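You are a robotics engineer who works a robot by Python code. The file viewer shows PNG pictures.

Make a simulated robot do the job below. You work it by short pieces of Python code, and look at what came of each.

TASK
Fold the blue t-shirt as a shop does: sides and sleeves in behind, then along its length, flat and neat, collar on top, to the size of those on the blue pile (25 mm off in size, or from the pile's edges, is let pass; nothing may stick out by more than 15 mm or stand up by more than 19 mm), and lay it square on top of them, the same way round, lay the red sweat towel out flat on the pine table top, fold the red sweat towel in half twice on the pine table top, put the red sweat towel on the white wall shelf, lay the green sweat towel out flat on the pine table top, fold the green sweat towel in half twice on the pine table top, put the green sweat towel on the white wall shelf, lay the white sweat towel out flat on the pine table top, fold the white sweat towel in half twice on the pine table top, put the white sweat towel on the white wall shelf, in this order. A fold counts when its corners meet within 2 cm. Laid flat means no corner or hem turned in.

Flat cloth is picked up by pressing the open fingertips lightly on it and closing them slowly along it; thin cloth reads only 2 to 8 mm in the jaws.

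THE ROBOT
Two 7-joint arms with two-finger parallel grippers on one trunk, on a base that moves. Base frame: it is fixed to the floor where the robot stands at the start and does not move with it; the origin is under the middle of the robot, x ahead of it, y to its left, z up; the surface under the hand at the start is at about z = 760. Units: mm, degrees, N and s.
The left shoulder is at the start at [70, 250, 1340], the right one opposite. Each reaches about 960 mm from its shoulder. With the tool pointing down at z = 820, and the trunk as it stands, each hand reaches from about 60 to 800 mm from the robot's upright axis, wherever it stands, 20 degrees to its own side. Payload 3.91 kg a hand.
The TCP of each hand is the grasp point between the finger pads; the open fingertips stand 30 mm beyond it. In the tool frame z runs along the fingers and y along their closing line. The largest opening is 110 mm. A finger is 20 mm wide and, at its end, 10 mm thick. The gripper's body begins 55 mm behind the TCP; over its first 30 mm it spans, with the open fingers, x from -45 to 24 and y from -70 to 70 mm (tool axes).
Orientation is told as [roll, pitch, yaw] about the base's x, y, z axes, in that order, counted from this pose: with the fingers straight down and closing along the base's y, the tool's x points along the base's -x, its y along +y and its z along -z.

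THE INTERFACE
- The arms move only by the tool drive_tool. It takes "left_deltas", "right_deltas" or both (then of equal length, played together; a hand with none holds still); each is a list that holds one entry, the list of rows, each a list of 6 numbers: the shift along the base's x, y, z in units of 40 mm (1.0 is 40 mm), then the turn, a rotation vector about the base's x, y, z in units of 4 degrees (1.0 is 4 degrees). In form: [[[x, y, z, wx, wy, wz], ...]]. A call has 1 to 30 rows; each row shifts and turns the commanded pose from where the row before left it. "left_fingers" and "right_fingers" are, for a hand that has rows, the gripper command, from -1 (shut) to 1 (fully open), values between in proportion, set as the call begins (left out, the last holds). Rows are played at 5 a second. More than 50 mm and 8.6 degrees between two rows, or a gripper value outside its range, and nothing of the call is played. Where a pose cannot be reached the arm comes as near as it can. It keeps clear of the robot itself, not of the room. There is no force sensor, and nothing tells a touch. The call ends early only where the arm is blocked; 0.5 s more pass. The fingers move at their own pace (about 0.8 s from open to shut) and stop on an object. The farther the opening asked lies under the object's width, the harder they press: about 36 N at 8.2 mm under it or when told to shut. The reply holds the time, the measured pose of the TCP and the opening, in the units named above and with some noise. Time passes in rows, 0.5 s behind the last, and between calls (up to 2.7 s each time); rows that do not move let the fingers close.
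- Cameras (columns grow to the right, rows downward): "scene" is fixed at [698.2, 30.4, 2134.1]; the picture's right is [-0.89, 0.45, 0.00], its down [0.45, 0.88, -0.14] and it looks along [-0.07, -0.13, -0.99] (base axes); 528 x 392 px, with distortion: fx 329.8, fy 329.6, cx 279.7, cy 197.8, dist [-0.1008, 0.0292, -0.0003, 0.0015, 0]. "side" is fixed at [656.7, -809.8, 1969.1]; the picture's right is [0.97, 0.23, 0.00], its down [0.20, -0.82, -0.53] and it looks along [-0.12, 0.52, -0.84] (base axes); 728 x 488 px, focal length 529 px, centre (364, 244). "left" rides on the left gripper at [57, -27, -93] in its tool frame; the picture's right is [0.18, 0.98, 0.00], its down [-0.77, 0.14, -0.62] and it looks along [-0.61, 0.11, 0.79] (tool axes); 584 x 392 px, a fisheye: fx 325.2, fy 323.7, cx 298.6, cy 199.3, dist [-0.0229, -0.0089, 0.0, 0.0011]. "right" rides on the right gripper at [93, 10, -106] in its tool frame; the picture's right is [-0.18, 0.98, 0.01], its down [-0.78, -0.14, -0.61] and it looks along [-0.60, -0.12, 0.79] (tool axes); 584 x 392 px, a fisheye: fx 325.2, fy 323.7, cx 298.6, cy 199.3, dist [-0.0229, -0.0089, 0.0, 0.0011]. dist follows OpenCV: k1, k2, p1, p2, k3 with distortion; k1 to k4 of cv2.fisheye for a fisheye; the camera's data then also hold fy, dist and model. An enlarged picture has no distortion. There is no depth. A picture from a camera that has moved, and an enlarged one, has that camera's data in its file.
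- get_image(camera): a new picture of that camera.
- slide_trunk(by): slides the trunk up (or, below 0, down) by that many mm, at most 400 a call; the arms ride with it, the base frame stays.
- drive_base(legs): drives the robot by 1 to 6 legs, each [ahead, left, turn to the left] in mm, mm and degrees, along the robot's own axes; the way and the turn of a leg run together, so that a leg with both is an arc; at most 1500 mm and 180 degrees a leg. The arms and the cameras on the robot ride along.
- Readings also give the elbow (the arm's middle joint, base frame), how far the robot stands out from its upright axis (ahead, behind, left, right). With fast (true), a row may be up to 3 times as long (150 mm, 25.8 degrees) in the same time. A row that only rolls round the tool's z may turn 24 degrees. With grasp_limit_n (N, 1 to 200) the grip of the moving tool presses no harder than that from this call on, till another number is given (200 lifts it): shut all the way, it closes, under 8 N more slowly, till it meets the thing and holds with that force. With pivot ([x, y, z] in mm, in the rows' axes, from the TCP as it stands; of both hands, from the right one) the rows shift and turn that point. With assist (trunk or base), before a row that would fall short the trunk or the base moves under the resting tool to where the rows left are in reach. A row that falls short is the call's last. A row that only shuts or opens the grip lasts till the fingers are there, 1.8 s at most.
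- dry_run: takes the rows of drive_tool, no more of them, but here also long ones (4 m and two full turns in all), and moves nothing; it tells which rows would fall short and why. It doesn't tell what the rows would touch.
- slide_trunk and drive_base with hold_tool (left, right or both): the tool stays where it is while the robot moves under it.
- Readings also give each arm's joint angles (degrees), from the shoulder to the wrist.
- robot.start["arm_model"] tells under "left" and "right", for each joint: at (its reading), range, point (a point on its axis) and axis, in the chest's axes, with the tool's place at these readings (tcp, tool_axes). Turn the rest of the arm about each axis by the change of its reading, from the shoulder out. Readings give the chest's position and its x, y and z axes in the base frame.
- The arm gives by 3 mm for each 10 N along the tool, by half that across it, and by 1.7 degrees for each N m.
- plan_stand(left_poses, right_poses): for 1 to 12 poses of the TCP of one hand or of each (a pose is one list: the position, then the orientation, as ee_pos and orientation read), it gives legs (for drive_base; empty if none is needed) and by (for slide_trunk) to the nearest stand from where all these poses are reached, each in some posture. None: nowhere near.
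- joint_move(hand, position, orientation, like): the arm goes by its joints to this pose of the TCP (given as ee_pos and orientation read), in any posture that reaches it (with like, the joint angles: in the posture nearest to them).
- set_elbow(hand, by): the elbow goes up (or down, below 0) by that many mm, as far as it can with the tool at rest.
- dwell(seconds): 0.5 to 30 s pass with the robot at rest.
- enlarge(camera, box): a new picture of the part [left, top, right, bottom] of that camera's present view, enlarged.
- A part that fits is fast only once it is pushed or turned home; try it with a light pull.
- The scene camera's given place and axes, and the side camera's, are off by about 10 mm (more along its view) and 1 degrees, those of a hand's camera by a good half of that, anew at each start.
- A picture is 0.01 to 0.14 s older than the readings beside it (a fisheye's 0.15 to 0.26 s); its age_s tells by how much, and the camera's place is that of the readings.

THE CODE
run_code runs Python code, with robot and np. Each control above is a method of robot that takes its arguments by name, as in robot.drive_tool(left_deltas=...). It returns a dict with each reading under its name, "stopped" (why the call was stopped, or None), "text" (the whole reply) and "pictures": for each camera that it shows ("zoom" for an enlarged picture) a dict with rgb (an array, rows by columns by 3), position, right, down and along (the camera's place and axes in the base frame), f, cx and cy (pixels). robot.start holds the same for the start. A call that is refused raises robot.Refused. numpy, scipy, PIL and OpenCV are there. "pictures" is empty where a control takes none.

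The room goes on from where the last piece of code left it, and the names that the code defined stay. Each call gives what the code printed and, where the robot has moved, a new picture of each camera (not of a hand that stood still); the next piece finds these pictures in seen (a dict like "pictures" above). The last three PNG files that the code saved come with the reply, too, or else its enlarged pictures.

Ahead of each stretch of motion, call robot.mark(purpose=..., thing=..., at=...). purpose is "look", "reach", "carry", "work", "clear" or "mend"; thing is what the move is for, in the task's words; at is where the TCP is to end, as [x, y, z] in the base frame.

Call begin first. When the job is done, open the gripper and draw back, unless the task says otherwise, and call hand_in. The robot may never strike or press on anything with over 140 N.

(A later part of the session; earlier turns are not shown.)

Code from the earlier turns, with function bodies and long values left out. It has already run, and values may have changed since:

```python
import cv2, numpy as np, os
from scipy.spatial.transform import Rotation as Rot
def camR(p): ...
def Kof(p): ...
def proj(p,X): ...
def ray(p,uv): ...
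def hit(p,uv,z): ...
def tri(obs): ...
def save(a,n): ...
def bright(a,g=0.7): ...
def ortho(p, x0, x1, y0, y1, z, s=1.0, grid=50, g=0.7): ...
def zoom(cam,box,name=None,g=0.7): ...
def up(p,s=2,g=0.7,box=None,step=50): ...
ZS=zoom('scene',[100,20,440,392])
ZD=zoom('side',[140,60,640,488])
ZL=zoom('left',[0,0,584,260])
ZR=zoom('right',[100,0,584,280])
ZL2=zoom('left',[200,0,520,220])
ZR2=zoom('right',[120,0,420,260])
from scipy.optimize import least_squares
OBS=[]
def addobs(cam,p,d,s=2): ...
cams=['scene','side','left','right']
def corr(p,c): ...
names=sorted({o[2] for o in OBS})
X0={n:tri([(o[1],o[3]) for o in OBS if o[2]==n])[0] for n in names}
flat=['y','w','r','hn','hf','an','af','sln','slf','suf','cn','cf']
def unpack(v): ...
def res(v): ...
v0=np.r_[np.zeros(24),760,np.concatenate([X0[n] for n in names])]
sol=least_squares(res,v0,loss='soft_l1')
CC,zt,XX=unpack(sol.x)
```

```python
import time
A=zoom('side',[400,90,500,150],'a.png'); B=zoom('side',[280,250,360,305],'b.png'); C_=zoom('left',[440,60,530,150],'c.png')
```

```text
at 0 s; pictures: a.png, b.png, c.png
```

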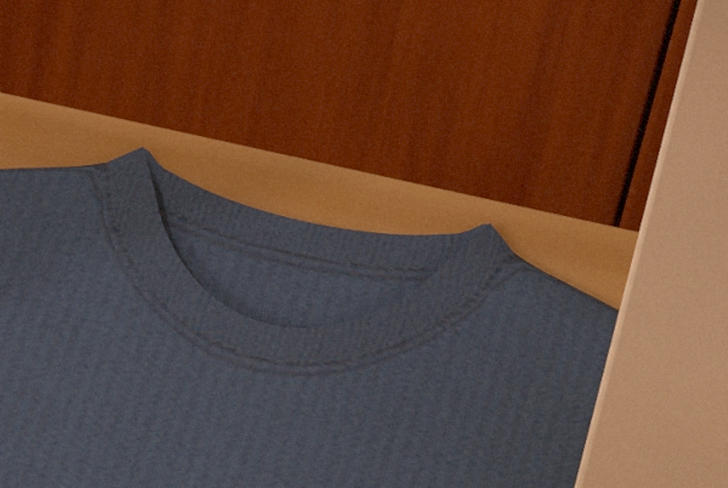

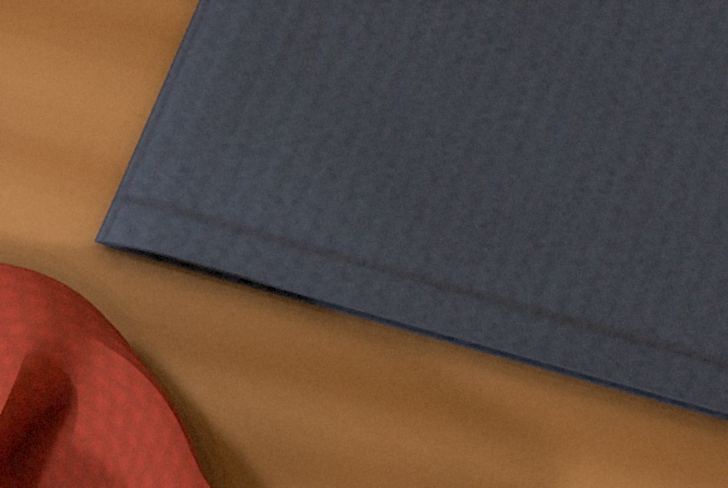

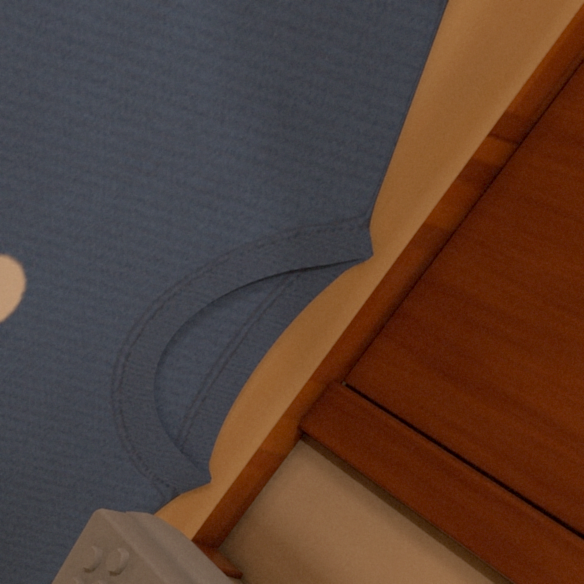

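```python
TH=np.radians(-3.78)
RW=Rot.from_euler('z',TH).as_matrix()   # work -> base
def W2B(p): return np.asarray(p,float)@RW.T
def B2W(p): return np.asarray(p,float)@RW
def cw(p,cam):
    q=corr(p,CC[cam])
    for k in('position','right','down','along'): q[k]=B2W(q[k])
    q['cx']=p['cx']-0.5 if 'model' not in p else p['cx']; q['cy']=p['cy']-0.5 if 'model' not in p else p['cy']
    q['cam']=cam
    return q
for n in names: print(n,B2W(XX[n]))
def Z(cam,box): return cw(zoom(cam,box),cam)
pl=Z('left',[30,10,140,150]); pr=Z('right',[140,110,310,270]); ps=Z('scene',[180,40,270,135])
a=ortho(pl,540,1000,-800,-420,790,2,grid=20);b=ortho(pr,540,1000,-800,-420,790,2,grid=20)
save(np.hstack([a,b]),'a.png')
save(up(pl,2),'b.png'); save(up(ps,2),'c.png')
```

```text
SBL [ 992.5  297.  1116.7]
SBR [ 992.5 -541.8 1116.8]
SFL [ 722.6  296.6 1116.8]
SFR [ 723.3 -544.  1116.7]
TFL [980.2 522.5 760.3]
TNL [219.8 523.4 760.3]
af [835.7 218.7 762.8]
an [338.2 219.7 763. ]
cf [664.  505.1 763.8]
cn [509.6 505.  763. ]
gc [ 372.3 -743.2  772. ]
hf [ 832.4 -195.   763.5]
hn [ 338.3 -195.1  763.1]
pr [ 684.2 -678.9  788.3]
py [ 681.1 -558.3  793. ]
r [647.5 229.7 763.2]
rc [ 247.6 -219.4  766.5]
rt [ 392.3 -356.1  824.9]
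slf [883.8 201.3 763.5]
sln [291.9 200.1 763.3]
suf [961.7 340.4 763. ]
sun [209.6 332.4 768.2]
w [587.5 291.1 763.5]
wt [ 564.2 -386.   762.5]
y [527.1 229.3 763.5]
at 0 s; pictures: a.png, b.png, c.png
```

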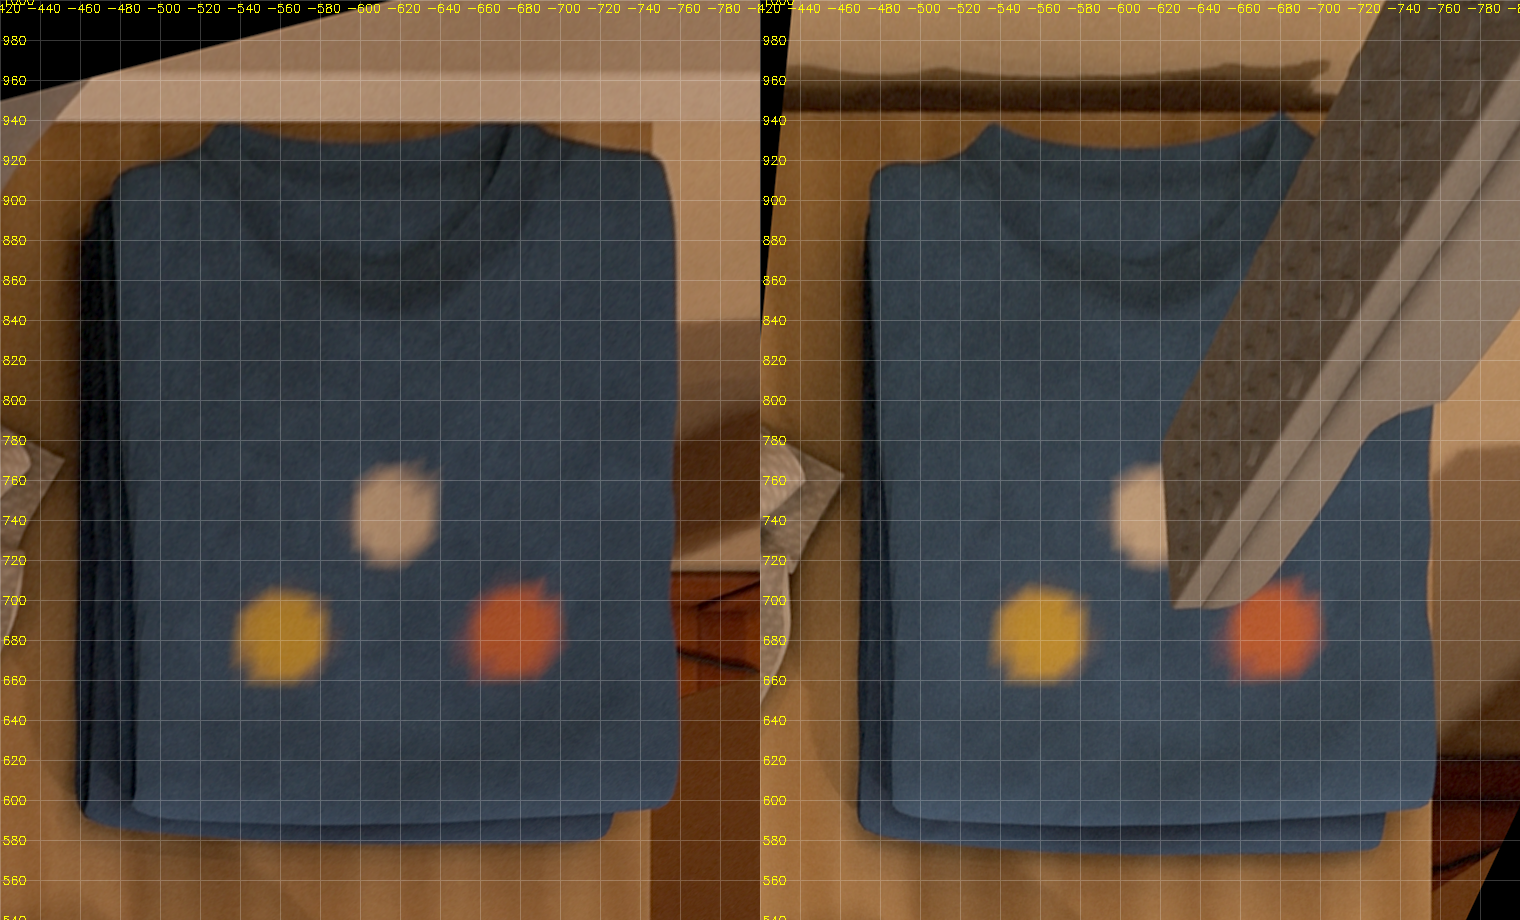

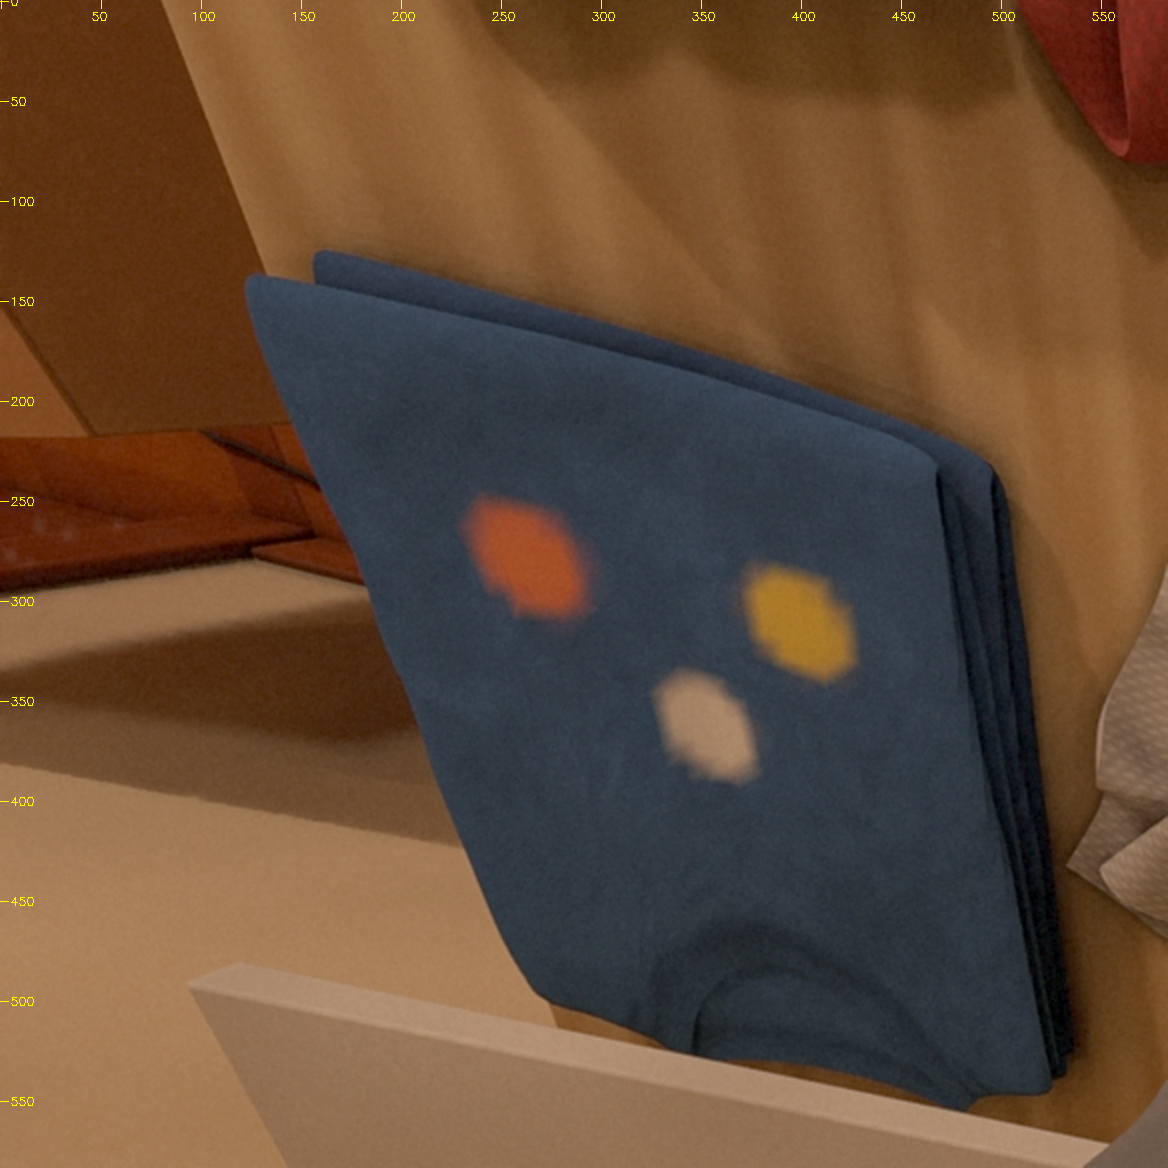

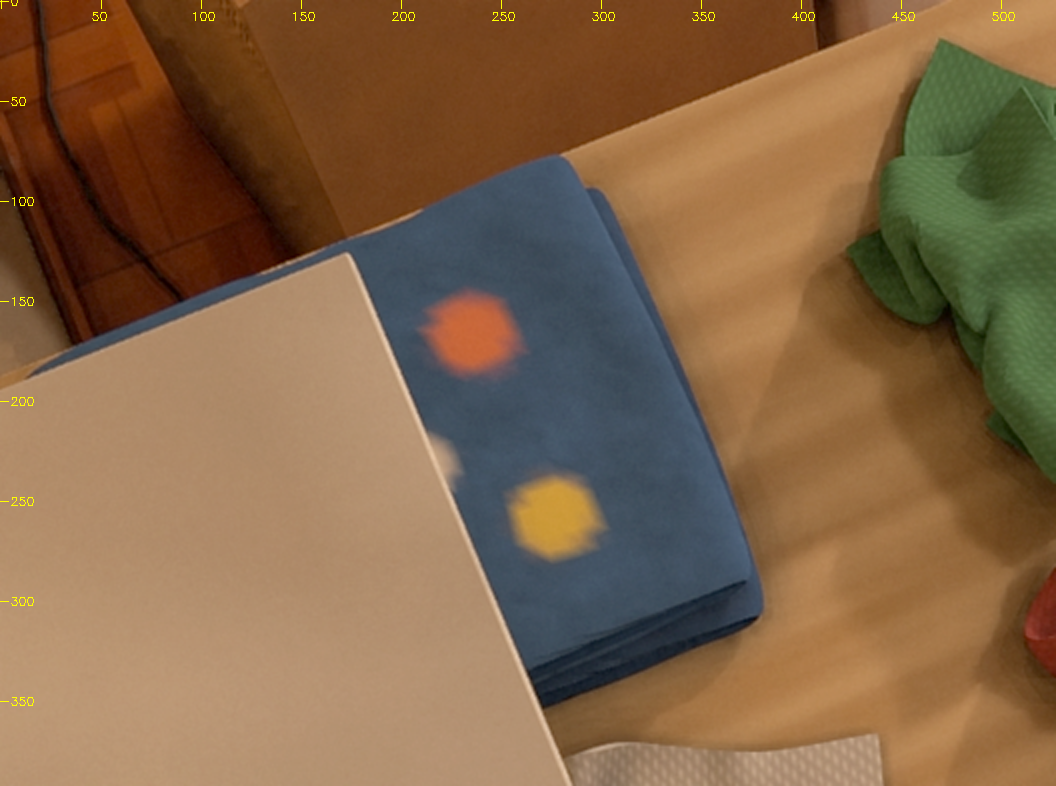

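```python
R0=np.diag([-1.,1,-1])
def ori2R(o): return Rot.from_euler('xyz',o,degrees=True).as_matrix()@R0
def R2ori(R): return Rot.from_matrix(R@R0.T).as_euler('xyz',degrees=True)
ST=dict(robot.start)
def upd(r):
    for k,v in r.items():
        if k!='pictures': ST[k]=v
    return r
AM=robot.start['arm_model']
def chest(st=None):
    st=st or ST
    A=np.array(st['chest axes'],float).T
    u,_,vt=np.linalg.svd(A)
    return np.array(st['chest position'],float),u@vt
def fk(h,q,ch=None):
    m=AM[h]; c,A=ch or chest()
    R=np.eye(3);t=np.zeros(3);pts=[];axs=[]
    for i in range(7):
        p=np.array(m['point'][i]);ax=np.array(m['axis'][i]);ax=ax/np.linalg.norm(ax)
        pts.append(R@p+t);axs.append(R@ax)
        Ri=Rot.from_rotvec(ax*np.radians(q[i]-m['at'][i])).as_matrix()
        t=R@(p-Ri@p)+t;R=R@Ri
    tcp=R@np.array(m['tcp'])+t; T=R@np.array(m['tool_axes']).T
    return c+A@tcp,A@T,np.array(pts)@A.T+c,np.array(axs)@A.T
for h in('left','right'):
    p,R,pts,_=fk(h,ST[h+'_joint angles']); print(p,R2ori(R),'\n',pts)
def poseW(h,st=None):
    st=st or ST
    return B2W(st[h+'_ee_pos']), RW.T@ori2R(st[h+'_orientation'])
def RWo(yaw=0,tilt=0,tdir=0):
    """tool pointing down with yaw; then wrist leaned by tilt toward heading tdir (work frame)"""
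    R=Rot.from_euler('z',yaw,degrees=True).as_matrix()@R0
    d=np.array([np.cos(np.radians(tdir)),np.sin(np.radians(tdir)),0])
    return Rot.from_rotvec(np.cross([0,0,1],d)*np.radians(tilt)).as_matrix()@R
def delta(p0,Ra,p1,Rb):
    return list(W2B(np.asarray(p1)-p0)/40)+list(np.degrees(W2B(Rot.from_matrix(Rb@Ra.T).as_rotvec()))/4)
pl_,Rl_=poseW('left');pr_,Rr_=poseW('right')
r=robot.dry_run(left_deltas=[[delta(pl_,Rl_,[449,455,830],RWo(-90))]],right_deltas=[[delta(pr_,Rr_,[449,-180,830],RWo(90))]])
print(r)
def pb(p,R): return list(np.round(W2B(p),1))+list(np.round(R2ori(RW@R),1))
print(robot.plan_stand(left_poses=[pb([449,455,790],RWo(-90)),pb([700,455,800],RWo(-90,20,0)),pb([250,455,1300],RWo(-90))],right_poses=[pb([449,-180,790],RWo(90)),pb([700,-180,800],RWo(90,20,0)),pb([250,-180,1300],RWo(90))]))
```

```text
[ 487.7  -84.1 1413.2] [-0.2 -0.5 -0.3] 
 [[  70.   174.5 1340.1]
 [  70.   250.1 1340.2]
 [ 181.7  260.6 1382.6]
 [ 442.2  265.6 1487. ]
 [ 469.   156.2 1528.7]
 [ 486.1  -83.4 1603.2]
 [ 486.6  -83.6 1548.2]]
[ 379.5 -409.6 1277.2] [0.3 0.3 0. ] 
 [[  70.  -174.3 1340.2]
 [  70.  -249.9 1340.1]
 [  66.6 -362.8 1380.9]
 [  78.6 -625.1 1479.9]
 [ 183.2 -566.2 1481.1]
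 [ 380.6 -410.7 1467.2]
 [ 380.3 -410.4 1412.2]]
{'stopped': None, 'text': 'left hand would fall short: row 1 (row 1: joint 7 at its end (1 is at the shoulder); short by 274.0 mm and 33.0 degrees; another posture of the arm reaches the last pose; with assist the robot looks for a place from which the rows are in reach)\nright hand would fall short: row 1 (row 1: joint 1, 2 at its end (1 is at the shoulder); short by 139.0 mm and 25.0 degrees; another posture of the arm reaches the last pose; with assist the robot looks for a place from which the rows are in reach)', 'left hand would fall short': 'row 1 (row 1: joint 7 at its end (1 is at the shoulder); short by 274.0 mm and 33.0 degrees; another posture of the arm reaches the last pose; with assist the robot looks for a place from which the rows are in reach)', 'right hand would fall short': 'row 1 (row 1: joint 1, 2 at its end (1 is at the shoulder); short by 139.0 mm and 25.0 degrees; another posture of the arm reaches the last pose; with assist the robot looks for a place from which the rows are in reach)', 'pictures': {}}
{'stopped': None, 'text': 'legs: [[150.0, 150.0, 0.0]]\nby: -200.0', 'legs': [[150.0, 150.0, 0.0]], 'by': -200.0, 'pictures': {}}
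at 0 s; pictures: scene, side
```

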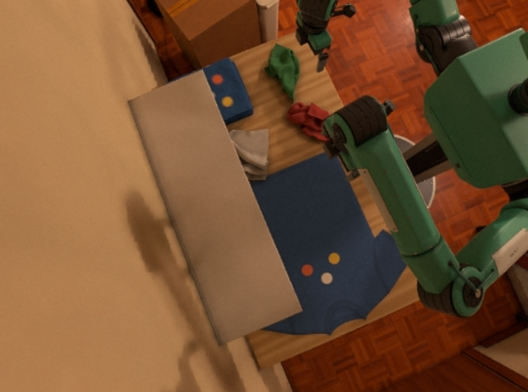

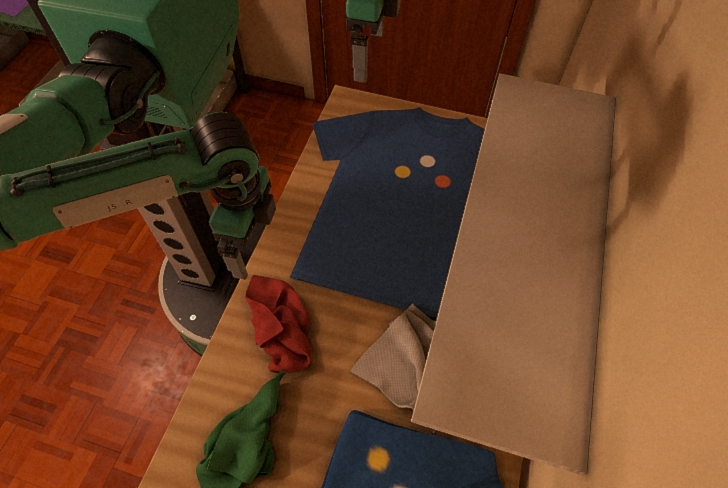

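```python
c1=Z('side',[0,0,340,360]); c2=Z('scene',[330,0,528,392]); c3=Z('right',[0,0,584,392])
save(up(c1,2),'a.png');save(up(c2,2),'b.png');save(up(c3,2),'c.png')
```

```text
at 0 s; pictures: a.png, b.png, c.png
```

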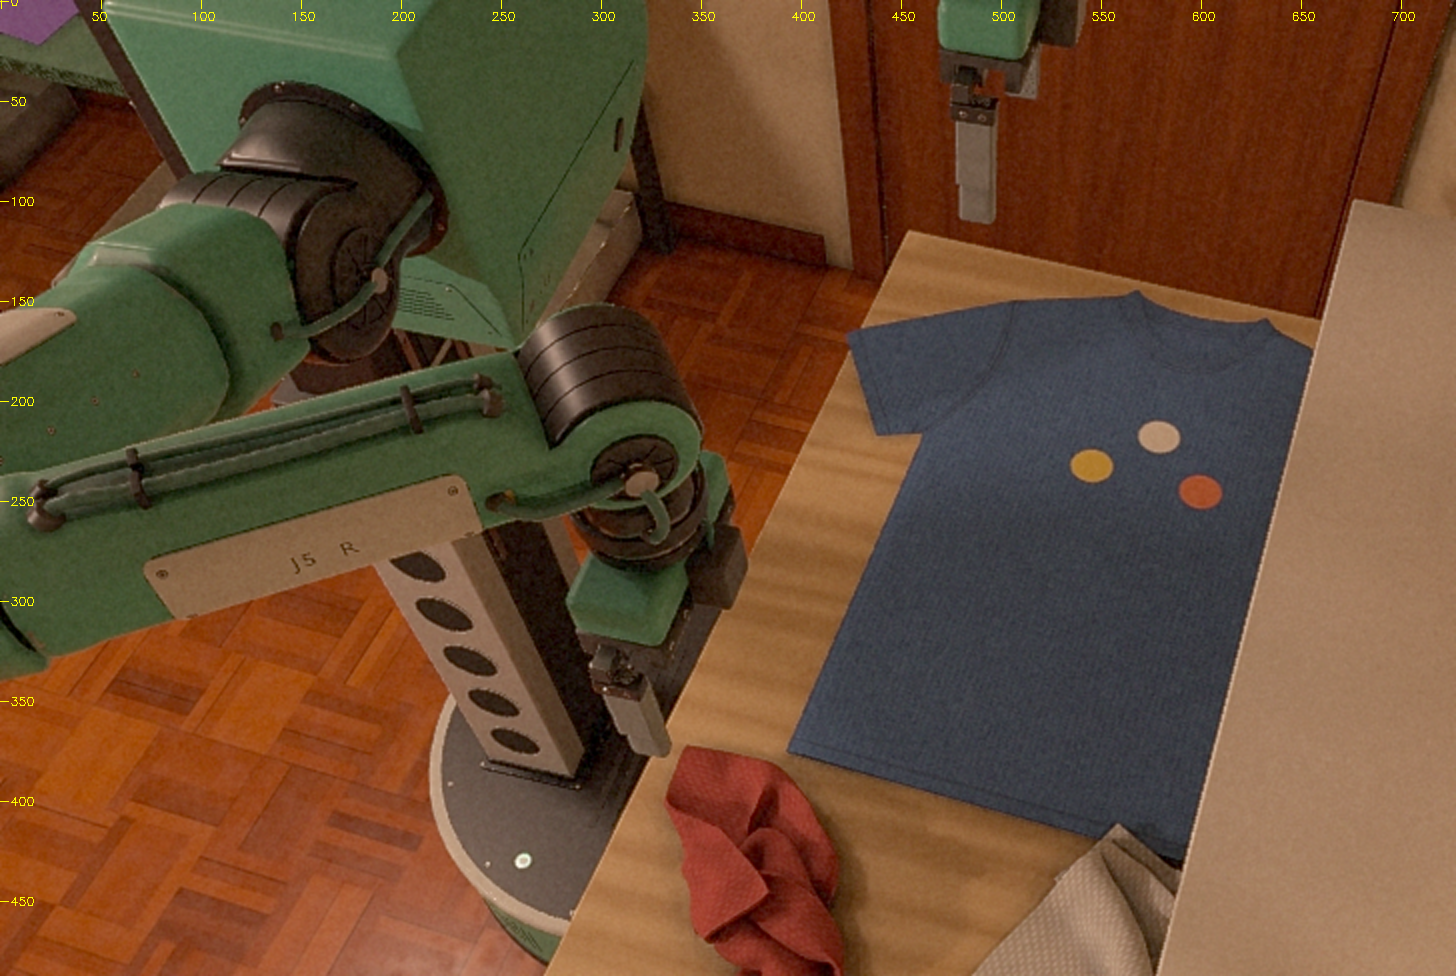

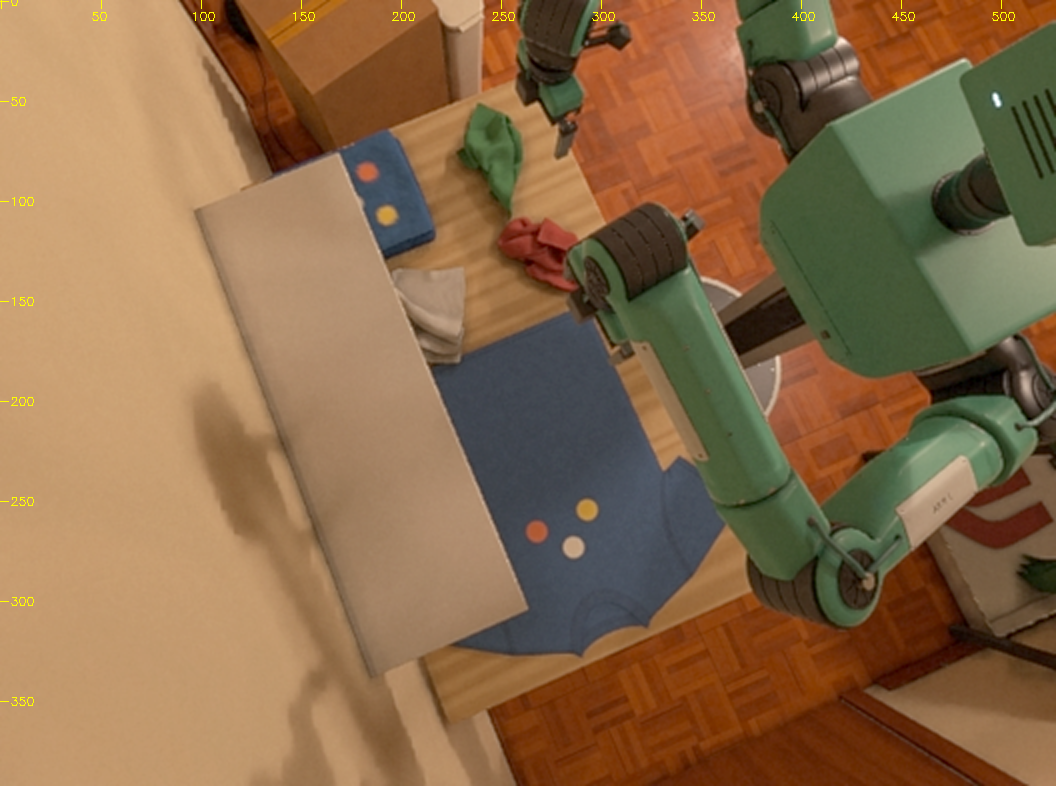

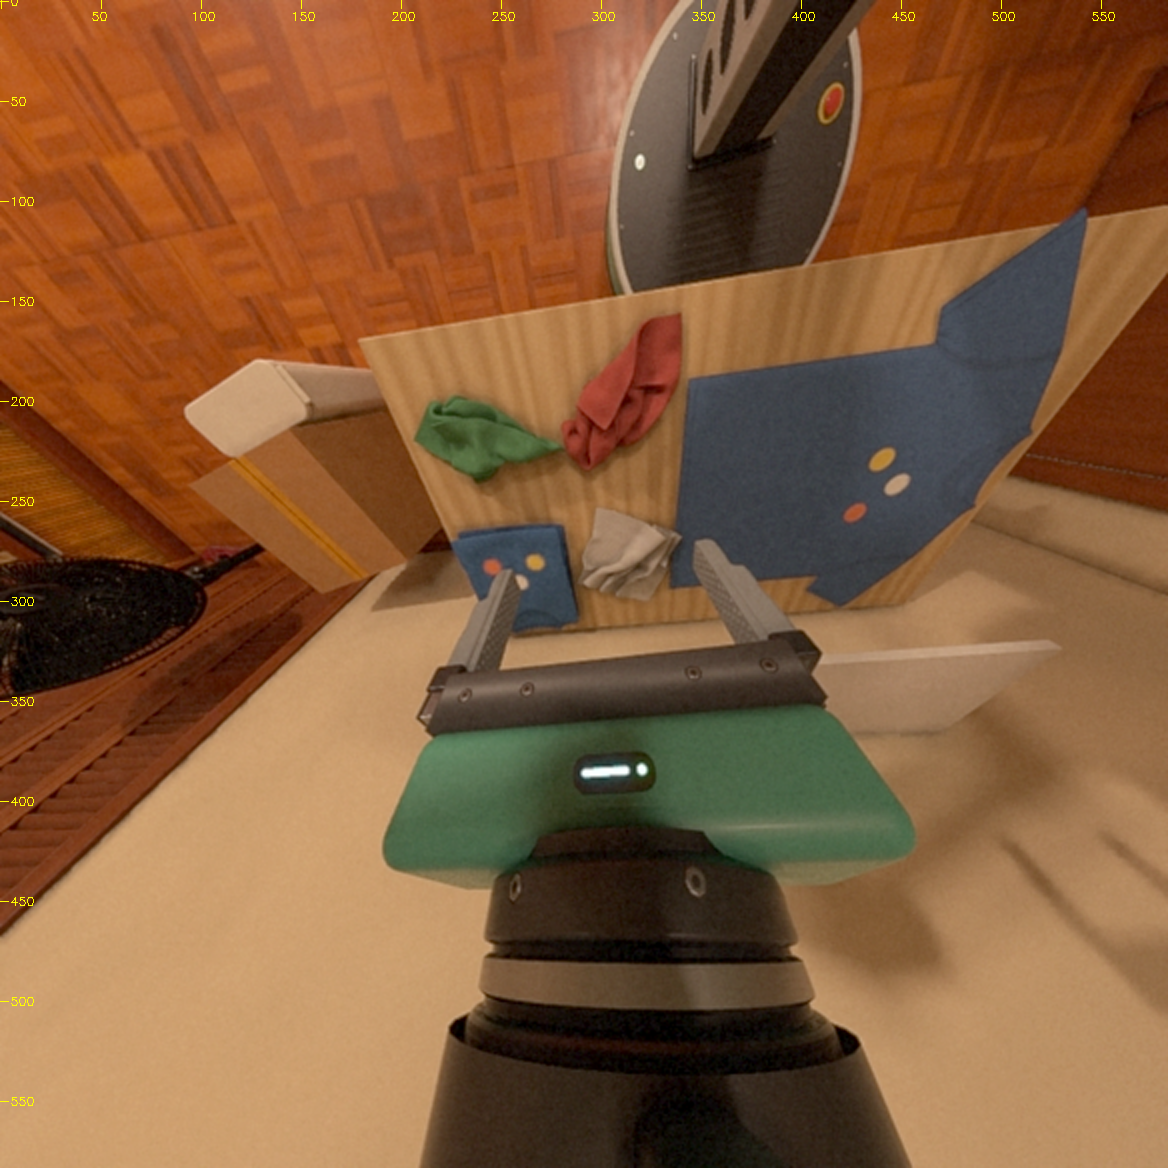

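```python
print('chest corner',tri([(c1,np.array([515,345])/2),(c2,np.array([762,205])/2)]))
print('chest top corner',tri([(c1,np.array([400,55])/2),(c2,np.array([833,125])/2)]))
print('col foot',tri([(c1,np.array([575,778])/2),(c3,np.array([697,158])/2)]))
print('base led',tri([(c1,np.array([523,860])/2),(c3,np.array([640,162])/2)]))
def chW(a,b,head,z):
    # chest pose in the base frame for a stand given in the work frame
    return W2B([a,b,z]), RW@Rot.from_euler('z',head,degrees=True).as_matrix()
def rodr(ax,t):
    x,y,z=ax;K=np.array([[0,-z,y],[z,0,-x],[-y,x,0]]);return np.eye(3)+np.sin(t)*K+(1-np.cos(t))*K@K
_M={h:(np.array(AM[h]['point']),np.array(AM[h]['axis'])/np.linalg.norm(AM[h]['axis'],axis=1,keepdims=True),np.array(AM[h]['at']),np.array(AM[h]['tcp']),np.array(AM[h]['tool_axes']).T,np.array(AM[h]['range'])) for h in AM}
def fk(h,q,ch=None):
    P,Ax,at,tc,TA,_=_M[h]; c,A=ch or chest()
    R=np.eye(3);t=np.zeros(3);pts=np.zeros((7,3));axs=np.zeros((7,3))
    for i in range(7):
        pts[i]=R@P[i]+t;axs[i]=R@Ax[i]
        Ri=rodr(Ax[i],np.radians(q[i]-at[i])); t=R@(P[i]-Ri@P[i])+t;R=R@Ri
    return c+A@(R@tc+t),A@R@TA,pts@A.T+c,axs@A.T
def ik(h,pW,RWk,q0,ch=None,it=60,center=0.0):
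    ch=ch or chest(); p=W2B(pW);Rt=RW@RWk;q=np.array(q0,float);lim=_M[h][5]
    for k in range(it):
        t,R,pts,axs=fk(h,q,ch)
        e=np.r_[(p-t)/300,Rot.from_matrix(Rt@R.T).as_rotvec()]
        J=np.vstack([np.cross(axs,t-pts).T/300,axs.T])
        w=np.ones(7)
        for _ in range(2):
            Jw=J*w; Jp=Jw.T@np.linalg.inv(Jw@Jw.T+1e-4*np.eye(6)); dq=np.degrees(Jp@e)*w
            if center:
                m=np.minimum(q-lim[:,0],lim[:,1]-q); g=np.sign(lim.mean(1)-q)*np.exp(-m/20)
                dq+=center*(np.eye(7)-np.linalg.pinv(J)@J)@g
            bad=((q<=lim[:,0]+1)&(dq<0))|((q>=lim[:,1]-1)&(dq>0))
            if not bad.any():break
            w[bad]=0
        s=np.abs(dq).max()
        if s>15:dq*=15/s
        q=np.clip(q+dq,lim[:,0]+1,lim[:,1]-1)
        if s<0.02:break
    t,R,pts,axs=fk(h,q,ch)
    err=np.linalg.norm(p-t)+5*np.degrees(np.linalg.norm(Rot.from_matrix(Rt@R.T).as_rotvec()))
    return q,err,B2W(pts)
def marg(h,q): lim=_M[h][5]; return np.minimum(q-lim[:,0],lim[:,1]-q).min()
def fams(h,p,R,ch=None,n=40):
    rng=np.random.default_rng(0);lim=_M[h][5];out=[]
    for i in range(n):
        q,e,pts=ik(h,p,R,rng.uniform(lim[:,0],lim[:,1]),ch,it=120,center=20)
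        if e<3 and not any(np.abs(q-o[0]).max()<15 for o in out): out.append((q,marg(h,q),pts[3]))
    return sorted(out,key=lambda o:-o[1])
ch=chW(0,140,0,1240)
for h,p,ys in(('left',[449,455,790],(-90,90)),('right',[449,-180,790],(90,-90))):
    for y in ys:
        print(h,y)
        for o in fams(h,p,RWo(y),ch,20): print('   ',o[0],round(o[1]),o[2])
```

```text
chest corner (array([ 145.1, -140.4, 1199.5]), [array([-9. , -4.9]), array([-4.2,  2.7])])
chest top corner (array([ 153.9, -142.1, 1436.4]), [array([-2.5, -1.7]), array([-1.2,  1. ])])
col foot (array([-70.3, -71.5, 248.8]), [array([ 1.4, -0.6]), array([-0.5, -0.9])])
base led (array([ -71.7, -210. ,  273.8]), [array([ 1. , -0.2]), array([-0.3, -0.7])])
left -90
    [ 50.2  60.3 -83.2 111.5  60.8 -72.  -35.2] 33 [ 233.4  729.7 1103.7]
    [  42.5   59.5  -73.5  111.5 -121.1   75.6  142.6] 29 [ 219.   727.  1081.9]
left 90
    [  55.3   60.5  -89.6  111.5 -118.    69.6  -33.9] 33 [ 242.9  730.3 1118. ]
    [ 37.5  58.6 -67.1 111.5  57.5 -78.1 141. ] 31 [ 209.1  723.8 1066.6]
    [  11.3  -22.    29.4  111.5  153.6  109.  -126.5] 1 [157.5 251.1 876.8]
right 90
    [ 49.2  61.1 -82.1 111.1  61.1 -71.5 -36.7] 33 [ 227.3 -448.5 1106.7]
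    [  42.1   60.4  -73.2  111.1 -120.6   74.8  141.4] 31 [ 214.4 -446.1 1087.2]
right -90
    [  54.5   61.4  -88.7  111.1 -117.7   69.1  -35.3] 33 [ 236.8 -449.2 1121. ]
    [ 37.5  59.6 -67.4 111.1  58.1 -77.  140. ] 32 [ 205.6 -443.4 1073.5]
    [  12.2  -22.    31.3  111.1  153.5  108.7 -128. ] 1 [162.7  32.  878.3]
at 0 s; pictures: none, as the robot has not moved
```

```python
from scipy.spatial.transform import Slerp
CAMT={'left':np.array([57,-27,-93.]),'right':np.array([93,10,-106.])}
def body_pts(h,p,R,w=40):
    """(point,radius) in work frame for the gripper, from its TCP pose"""
    L=[]
    for sy in(-1,1):
        for x in(-10,10):
            L.append(([x,sy*(w/2),30],0));L.append(([x,sy*(w/2+10),30],0));L.append(([x,sy*(w/2+18),-20],0))
        for x in(-45,24):
            L.append(([x,sy*70,-55],0));L.append(([x,sy*70,-100],0))
    L.append((CAMT[h],25));L.append(([0,0,-135],45));L.append(([0,0,-190],55))
    return [(p+R@np.array(a,float),r) for a,r in L]
def dbox(p,lo,hi):
    d=np.maximum(np.maximum(lo-p,p-hi),0)
    return np.linalg.norm(d) if d.any() else -np.min(np.r_[p-lo,hi-p])
SH=(np.array([722,-544,1095.]),np.array([992,297,1117.])); TB=(np.array([220,-777,720.]),np.array([980,523,760.]))
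def clear(h,p,R,pts=None,w=40):
    B=body_pts(h,p,R,w); A=[]
    if pts is not None:
        for t in np.linspace(0,1,8): A.append((pts[3]*(1-t)+pts[5]*t,68-13*t)); A.append((pts[1]*(1-t)+pts[3]*t,68))
    sh=min(dbox(a,*SH)-r for a,r in B+A); wall=min(992-a[0]-r for a,r in B+A)
    tb=min(dbox(a,*TB)-r for a,r in [b for b in B if (R.T@(b[0]-p))[2]<0]+A)
    return sh,wall,tb
def simpath(h,poses,q0,ch=None,show=True):
    q=np.array(q0,float);out=[]
    for p,R in poses:
        q,e,pts=ik(h,p,R,q,ch,it=25,center=6)
        out.append((q.copy(),e,marg(h,q),pts[3],clear(h,np.array(p,float),R,pts)))
    if show:
        print(h,'err %.0f margin %.0f'%(max(o[1] for o in out),min(o[2] for o in out)),'clear shelf/wall/table',np.min([o[4] for o in out],0),'q end',q,'elbow',out[-1][3])
    return out
def dense(wps,step=25,ang=6):
    out=[(np.array(wps[0][0],float),wps[0][1])]
    for (p0,Ra),(p1,Rb) in zip(wps[:-1],wps[1:]):
        p0=np.array(p0,float);p1=np.array(p1,float);rv=Rot.from_matrix(Rb@Ra.T).as_rotvec()
        n=int(max(1,np.ceil(np.linalg.norm(p1-p0)/step),np.ceil(np.degrees(np.linalg.norm(rv))/ang)))
        for i in range(1,n+1): out.append((p0+(p1-p0)*i/n,Rot.from_rotvec(rv*i/n).as_matrix()@Ra))
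    return out
qA=[50,60,-83,100,61,-72,-35]
for (a0,z0) in((0,1340),(0,1240),(40,1340),(-30,1240),(0,1290)):
    ch=chW(a0,150,0,z0);print(a0,z0)
    for h,b,y in(('left',455,-90),('right',-176,90)):
        w=[([520,b,900],RWo(y)),([723,b,795],RWo(y)),([723,b,790],RWo(y)),([640,b,860],RWo(y,20,180)),([620,b+25,1100],RWo(y,35,180)),([700,b+25,1290],RWo(y,35,180)),([450,b+25,1040],RWo(y,25,180)),([200,b+25,785],RWo(y,40,180))]
        o=simpath(h,dense(w,40),qA,ch)
```

```text
0 1340
left err 0 margin 5 clear shelf/wall/table [131. 199.  50.] q end [ -4.6  67.4 -82.8 120.6 -44.9 -60.2  22.8] elbow [  55.1  763.8 1167.7]
right err 0 margin 5 clear shelf/wall/table [ 41.7 199.   50. ] q end [ -4.9  64.1 -82.5 121.1 -43.7 -62.5  19.7] elbow [  52.8 -448.9 1149.5]
0 1240
left err 48 margin 1 clear shelf/wall/table [131. 199.  50.] q end [  6.4  77.7 -94.7 137.2 -42.  -67.1  20.6] elbow [  76.2  788.8 1135.2]
right err 80 margin 1 clear shelf/wall/table [ 43.1 199.   50. ] q end [-41.5  66.3 -40.9 137.9 -39.3 -58.8   1.8] elbow [ -36.7 -458.8 1102.1]
40 1340
left err 0 margin 1 clear shelf/wall/table [131. 199.  50.] q end [ -8.6  67.4 -84.7 120.5 -50.6 -63.   26.2] elbow [  82.6  763.7 1168.8]
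right err 8 margin 1 clear shelf/wall/table [ 41.2 199.   50. ] q end [-11.7  63.9 -80.9 121.  -49.7 -64.   21.9] elbow [  70.2 -448.4 1151.4]
-30 1240
left err 25 margin 1 clear shelf/wall/table [131. 199.  50.] q end [ 10.5  77.5 -93.2 136.8 -36.3 -65.   18.1] elbow [  54.6  788.3 1134.6]
right err 31 margin 1 clear shelf/wall/table [ 43.1 199.   50. ] q end [-50.   54.5 -21.9 137.5 -28.3 -51.1 -16.8] elbow [-134.4 -419.  1073.6]
0 1290
left err 8 margin 1 clear shelf/wall/table [131. 199.  50.] q end [ -0.3  72.6 -87.7 129.1 -43.2 -63.9  21.6] elbow [  66.4  777.9 1150.6]
right err 13 margin 1 clear shelf/wall/table [ 43.1 199.   50. ] q end [-29.3  64.8 -54.1 129.7 -41.9 -58.2   7.7] elbow [ -13.9 -453.  1124.7]
at 0 s; pictures: none, as the robot has not moved
```

```python
ch=chW(15,160,0,1320)
for h,b,y in(('left',455,-90),('right',-176,90)):
    w=[([520,b,900],RWo(y)),([723,b,795],RWo(y)),([640,b,860],RWo(y,25,180)),([620,b+25,1100],RWo(y,45,180)),([700,b+25,1285],RWo(y,55,180)),([450,b+25,1040],RWo(y,35,180)),([330,b+25,920],RWo(y,25,180)),([200,b+25,785],RWo(y,35,180))]
    o=simpath(h,dense(w,60,15),qA,ch)
    for x in o[::2]: print(x[0],round(x[1]),x[3])
    q1=o[0][0];q0=np.array(ST[h+'_joint angles']);print('joint path')
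    for t in np.linspace(0,1,9):
        p,R,pts,_=fk(h,q0+(q1-q0)*t,ch);print(B2W(p),np.array(clear(h,B2W(p),RW.T@R,B2W(pts),110)))
```

```text
left err 0 margin 1 clear shelf/wall/table [130.6 199.   55. ] q end [ -3.3  69.2 -84.6 126.1 -38.3 -61.8  18.2] elbow [  73.9  779.  1158.8]
[ 56.4  54.8 -82.5 105.7  65.8 -76.3 -37.4] 0 [ 288.3  727.7 1185.8]
[ 58.4  42.6 -83.9  81.1  69.  -71.6 -49.3] 0 [ 344.9  668.2 1161. ]
[ 59.1  25.  -81.6  45.5  73.  -67.3 -68.1] 0 [ 401.3  563.4 1133.2]
[ 53.1  48.3 -81.7  92.8  42.4 -56.5 -33.5] 0 [ 307.6  697.7 1153.8]
[ 54.9  55.8 -76.5 106.2  38.4 -61.  -30.1] 0 [ 281.3  731.9 1185.2]
[ 58.6  61.9 -72.2 116.3  37.4 -64.3 -28.4] 0 [ 259.4  756.3 1218.4]
[ 65.2  63.5 -67.8 118.9  40.9 -67.5 -30.7] 0 [ 261.5  761.9 1245. ]
[ 74.7  60.2 -65.8 113.8  46.  -70.1 -35.6] 0 [ 290.1  750.4 1271.4]
[ 76.8  62.5 -67.4 117.3  47.8 -71.4 -34.1] 0 [ 278.7  758.5 1281.4]
[ 69.2  70.1 -70.7 129.3  45.2 -71.2 -26.9] 0 [ 227.5  781.9 1271.2]
[ 58.2  75.9 -74.2 138.1  38.1 -69.4 -20.2] 0 [ 182.7  795.6 1263.2]
[ 44.4  79.  -78.4 142.5  26.6 -66.8 -13.7] 0 [ 150.7  801.3 1254.2]
[ 29.   78.7 -82.1 141.8  13.3 -64.   -7.5] 0 [ 131.2  800.6 1235.1]
[ 11.   75.5 -84.3 136.6 -15.1 -61.7   5.8] 0 [ 106.2  794.4 1202.3]
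[ -3.3  69.2 -84.6 126.1 -38.3 -61.8  18.2] 0 [  73.9  779.  1158.8]
joint path
[ 498.4   78.4 1395.1] [326.8 440.8 509.1]
[ 482.4   46.5 1372.1] [325.6 393.9 509.1]
[ 494.    29.4 1385.8] [307.9 358.3 506. ]
[ 552.8   40.7 1398.7] [254.8 335.5 495.2]
[ 642.9   87.7 1367.5] [173.4 281.1 461.8]
[ 719.   167.2 1271.9] [ 78.6 219.1 427.4]
[ 732.3  266.5 1129.2] [ 25.9 216.6 309.2]
[659.9 367.5 987.7] [ 59.3 261.9 201.6]
[520. 455. 900.] [198. 399. 160.]
right err 0 margin 1 clear shelf/wall/table [ 42.4 199.   55. ] q end [ -3.5  68.3 -84.4 126.1 -38.1 -62.2  17.6] elbow [  73.2 -452.2 1155.8]
[ 55.4  59.3 -81.4 104.4  67.6 -74.  -43.1] 0 [ 265.  -421.7 1199.2]
[ 57.2  46.1 -82.   79.8  70.2 -70.7 -54.5] 0 [ 328.2 -362.1 1166.5]
[ 58.6  27.5 -79.9  43.5  74.  -66.9 -73.2] 0 [ 393.8 -255.2 1135.6]
[ 51.4  52.1 -79.5  91.6  45.2 -53.3 -38.8] 0 [ 287.7 -391.5 1162.2]
[ 53.1  58.1 -74.3 105.5  39.9 -58.8 -33.1] 0 [ 266.5 -417.2 1189.7]
[ 57.1  62.4 -70.5 116.1  37.7 -63.8 -29.3] 0 [ 254.6 -433.3 1218. ]
[ 63.9  62.7 -66.4 119.   40.5 -68.2 -30.7] 0 [ 263.9 -434.7 1241.5]
[ 74.   59.6 -65.1 113.9  45.6 -70.6 -35.3] 0 [ 292.7 -423.6 1270.4]
[ 76.6  62.  -67.3 117.4  47.5 -71.7 -33.5] 0 [ 281.3 -432.1 1282.4]
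[ 69.   69.4 -70.7 129.4  44.8 -71.6 -26.3] 0 [ 231.  -455.5 1271.6]
[ 58.1  75.1 -74.3 138.2  37.8 -70.  -19.6] 0 [ 186.9 -469.3 1262.7]
[ 44.3  78.1 -78.5 142.6  26.2 -67.5 -13.2] 0 [ 154.9 -475.  1252.2]
[ 29.   77.7 -82.2 141.8  13.1 -64.8  -7.3] 0 [ 134.2 -474.3 1231.8]
[ 10.9  74.5 -84.2 136.6 -15.1 -62.4   5.6] 0 [ 107.1 -467.9 1198.5]
[ -3.5  68.3 -84.4 126.1 -38.1 -62.2  17.6] 0 [  73.2 -452.2 1155.8]
joint path
[ 390.6 -247.4 1259.4] [340.5 545.9 510. ]
[ 406.3 -276.8 1221.5] [307.4 534.9 476.7]
[ 421.5 -294.3 1175.3] [266.6 513.6 427.2]
[ 437.3 -298.3 1124. ] [226.7 489.5 374. ]
[ 453.9 -288.8 1071.2] [194.5 464.5 320.6]
[ 470.8 -268.  1020.2] [170.7 440.5 270.7]
[ 487.5 -239.2  973.7] [151.8 420.1 226.7]
[ 503.7 -207.   933.4] [149.8 406.6 189.8]
[ 520. -176.  900.] [147. 399. 160.]
at 0 s; pictures: none, as the robot has not moved
```

```python
def standW():
    x,y,hd=ST['robot x, y, heading']; p=B2W([x,y,0]); return p[0],p[1],hd-np.degrees(TH)
def leg_to(a,b,head=0):
    x,y,hd=ST['robot x, y, heading']; t=W2B([a,b,0])[:2]-[x,y]
    c,s=np.cos(np.radians(hd)),np.sin(np.radians(hd)); d=np.array([c*t[0]+s*t[1],-s*t[0]+c*t[1]])
    dh=head+np.degrees(TH)-hd; th=np.radians(dh)
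    if abs(th)>1e-4:
        V=np.array([[np.sin(th),-(1-np.cos(th))],[1-np.cos(th),np.sin(th)]])/th; d=np.linalg.solve(V,d)
    return [float(d[0]),float(d[1]),float(dh)]
def mark(purpose,thing,atW): robot.mark(purpose=purpose,thing=thing,at=[float(round(v,1)) for v in W2B(atW)])
def status():
    for h in('left','right'):
        p,R=poseW(h); print(h,p,'ori',R2ori(R),'w',ST[h+'_grip_width'],'q',np.array(ST[h+'_joint angles']),'elb',B2W(ST[h+'_elbow']))
    print('stand',np.array(standW()),'chest z',ST['chest position'][2],'t',ST['time_s'],'stopped',ST['stopped'])
mark('reach','blue t-shirt',[723,455,790])
r=upd(robot.drive_base(legs=[leg_to(0,160,0)])); status()
for h,p,R in(('left',[430,470,1020],RWo(-90)),('right',[520,-176,930],RWo(90))):
    q1,e,_=ik(h,p,R,qA,center=10,it=100);q0=np.array(ST[h+'_joint angles']);print(q1,e)
    for t in np.linspace(0,1,9):
        pp,RR,pts,_=fk(h,q0+(q1-q0)*t);print(B2W(pp),np.array(clear(h,B2W(pp),RW.T@RR,B2W(pts),110)))
```

```text
left [ 487.8   78.8 1411.7] ori [-0.2 -0.2 -0.3] w 110.0 q [110.8   5.1 -75.3  85.  -70.2 107.  -94.6] elb [ 437.6  428.8 1487.1]
right [ 378.2 -246.8 1275.7] ori [ 0.4  0.5 -0. ] w 110.0 q [  4.5 109.9   7.4 128.4 113.5 -86.9  38.2] elb [  73.7 -462.1 1480.1]
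stand [ -2.5 162.7  -0.1] chest z 1339.9 t 1.9 stopped None
[ 67.9  66.8 -87.1 125.2  72.7 -81.  -30.3] 4.9156767666474796e-05
[ 483.8   81.5 1413.8] [350.5 454.4 532. ]
[ 458.1   58.6 1395.6] [359.5 419.6 532. ]
[ 455.6   49.1 1414.9] [355.4 396.4 530.5]
[ 498.4   64.7 1437. ] [314.4 385.6 523.5]
[ 574.2  112.  1419.5] [247.5 350.3 511.5]
[ 640.1  189.1 1340.2] [168.7 299.3 496. ]
[ 647.4  285.2 1214.4] [ 67.1 301.3 394.3]
[ 571.5  383.8 1089.9] [103.  350.2 303.6]
[ 430.  470. 1020.] [256.3 489.  280. ]
[ 59.7  58.7 -84.2 102.5  70.  -73.9 -44.2] 2.3154499914448056e-05
[ 374.3 -244.4 1278. ] [362.3 561.4 532.9]
[ 390.5 -274.4 1241.3] [327.9 550.4 496. ]
[ 406.7 -292.2 1196. ] [288.8 528.8 446.9]
[ 424.  -296.  1145.4] [245.5 503.2 394. ]
[ 442.6 -285.9 1093.5] [207.6 476.  341.4]
[ 461.9 -264.4 1043.7] [179.5 449.5 292.9]
[ 481.2 -235.5  998.9] [156.3 426.3 250.9]
[ 500.4 -204.3  960.6] [144.  409.8 216.7]
[ 520. -176.  930.] [147. 399. 190.]
at 2 s; pictures: scene, right, left, side
```

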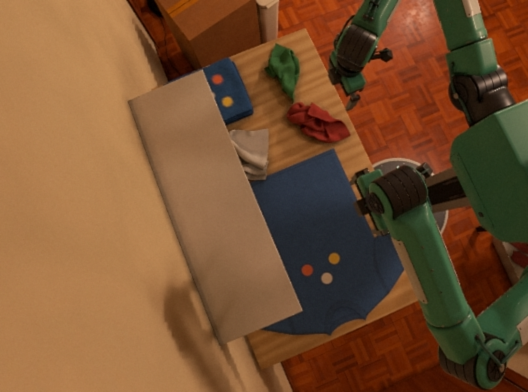

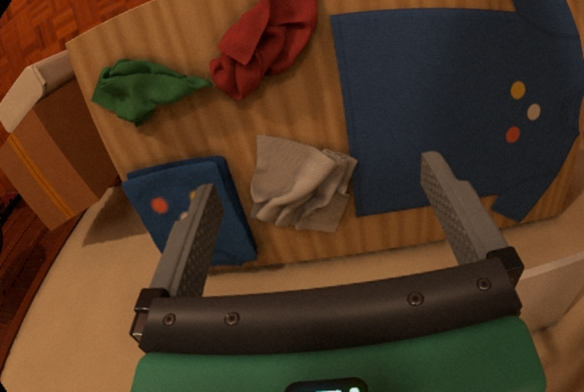

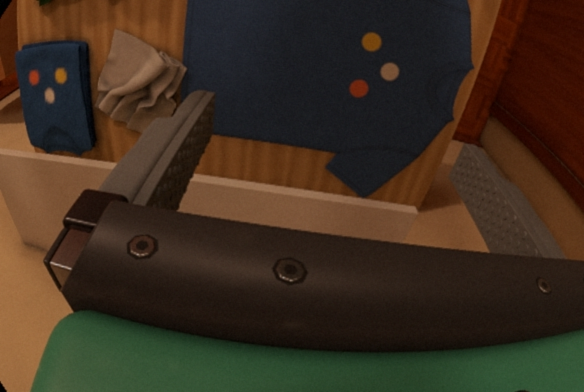

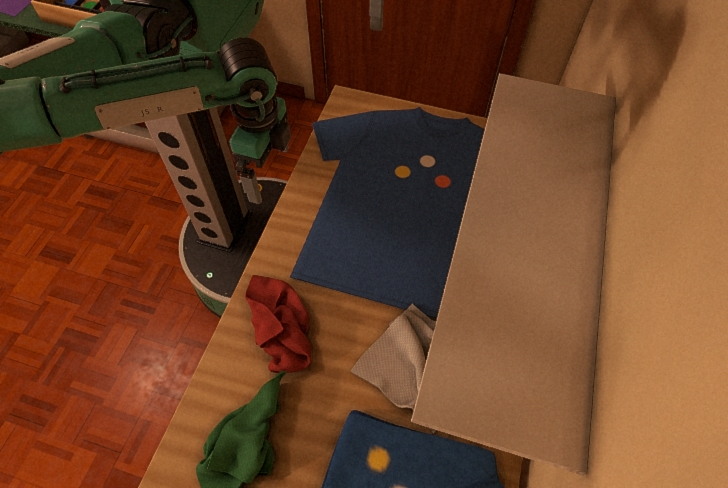

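```python
def jmove(h,p,R,like=None):
    kw=dict(hand=h,position=[float(v) for v in W2B(p)],orientation=[float(v) for v in R2ori(RW@R)])
    if like is not None: kw['like']=[float(v) for v in like]
    return upd(robot.joint_move(**kw))
mark('reach','blue t-shirt',[723,-176,790])
r=jmove('right',[520,-176,930],RWo(90),[59.7,58.7,-84.2,102.5,70,-73.9,-44.2]); print(r['stopped'])
mark('reach','blue t-shirt',[723,455,790])
r=jmove('left',[430,470,1020],RWo(-90),[67.9,66.8,-87.1,125.2,72.7,-81,-30.3]); print(r['stopped'])
status()
```

```text
None
None
left [ 430.9  469.9 1019.5] ori [ -0.   -0.2 -90.3] w 110.0 q [ 66.2  67.4 -85.2 125.7  72.5 -81.2 -31. ] elb [ 224.5  774.5 1272.1]
right [ 519.9 -174.8  930. ] ori [ 0.2  0.1 90.1] w 110.0 q [ 58.   58.7 -81.8 103.3  69.2 -75.3 -43.9] elb [ 256.9 -418.  1223.1]
stand [ -2.5 162.5  -0.1] chest z 1340.0 t 11.1 stopped None
at 11 s; pictures: scene, right, left, side
```

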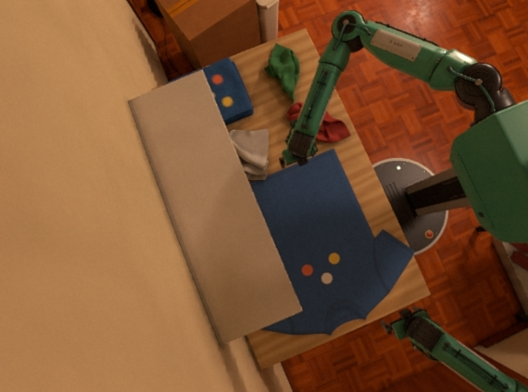

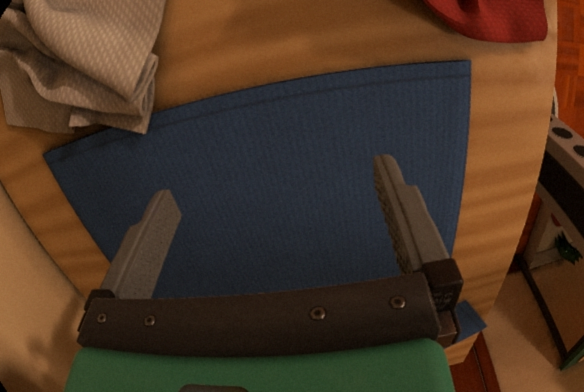

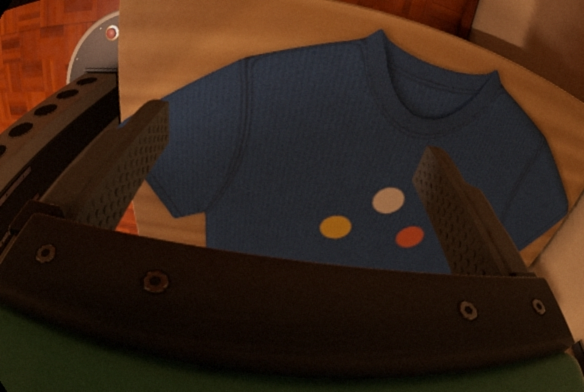

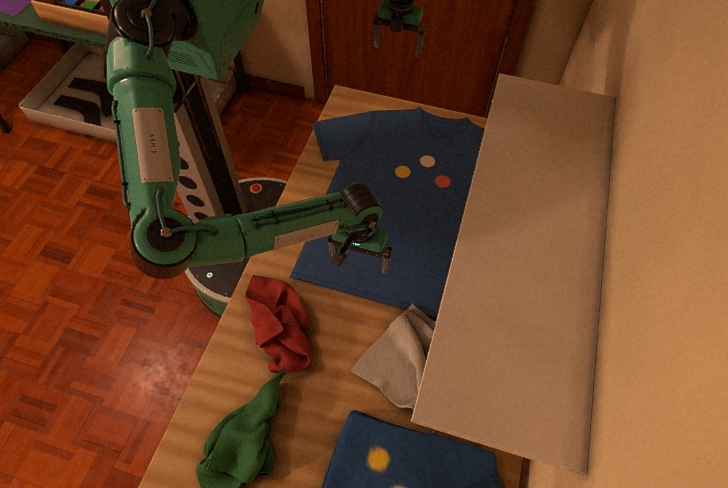

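```python
ZLb=zoom('left',[110,0,584,280]); ZRb=zoom('right',[20,10,500,330])
save(up(ZLb,2),'a.png'); save(up(ZRb,2),'b.png')
a=ortho(cw(seen['left'],'left'),200,1000,100,550,763,1.2); b=ortho(cw(seen['right'],'right'),200,1000,-300,100,763,1.2)
save(np.hstack([a,b]),'c.png')
```

```text
at 11 s; pictures: a.png, b.png, c.png
```

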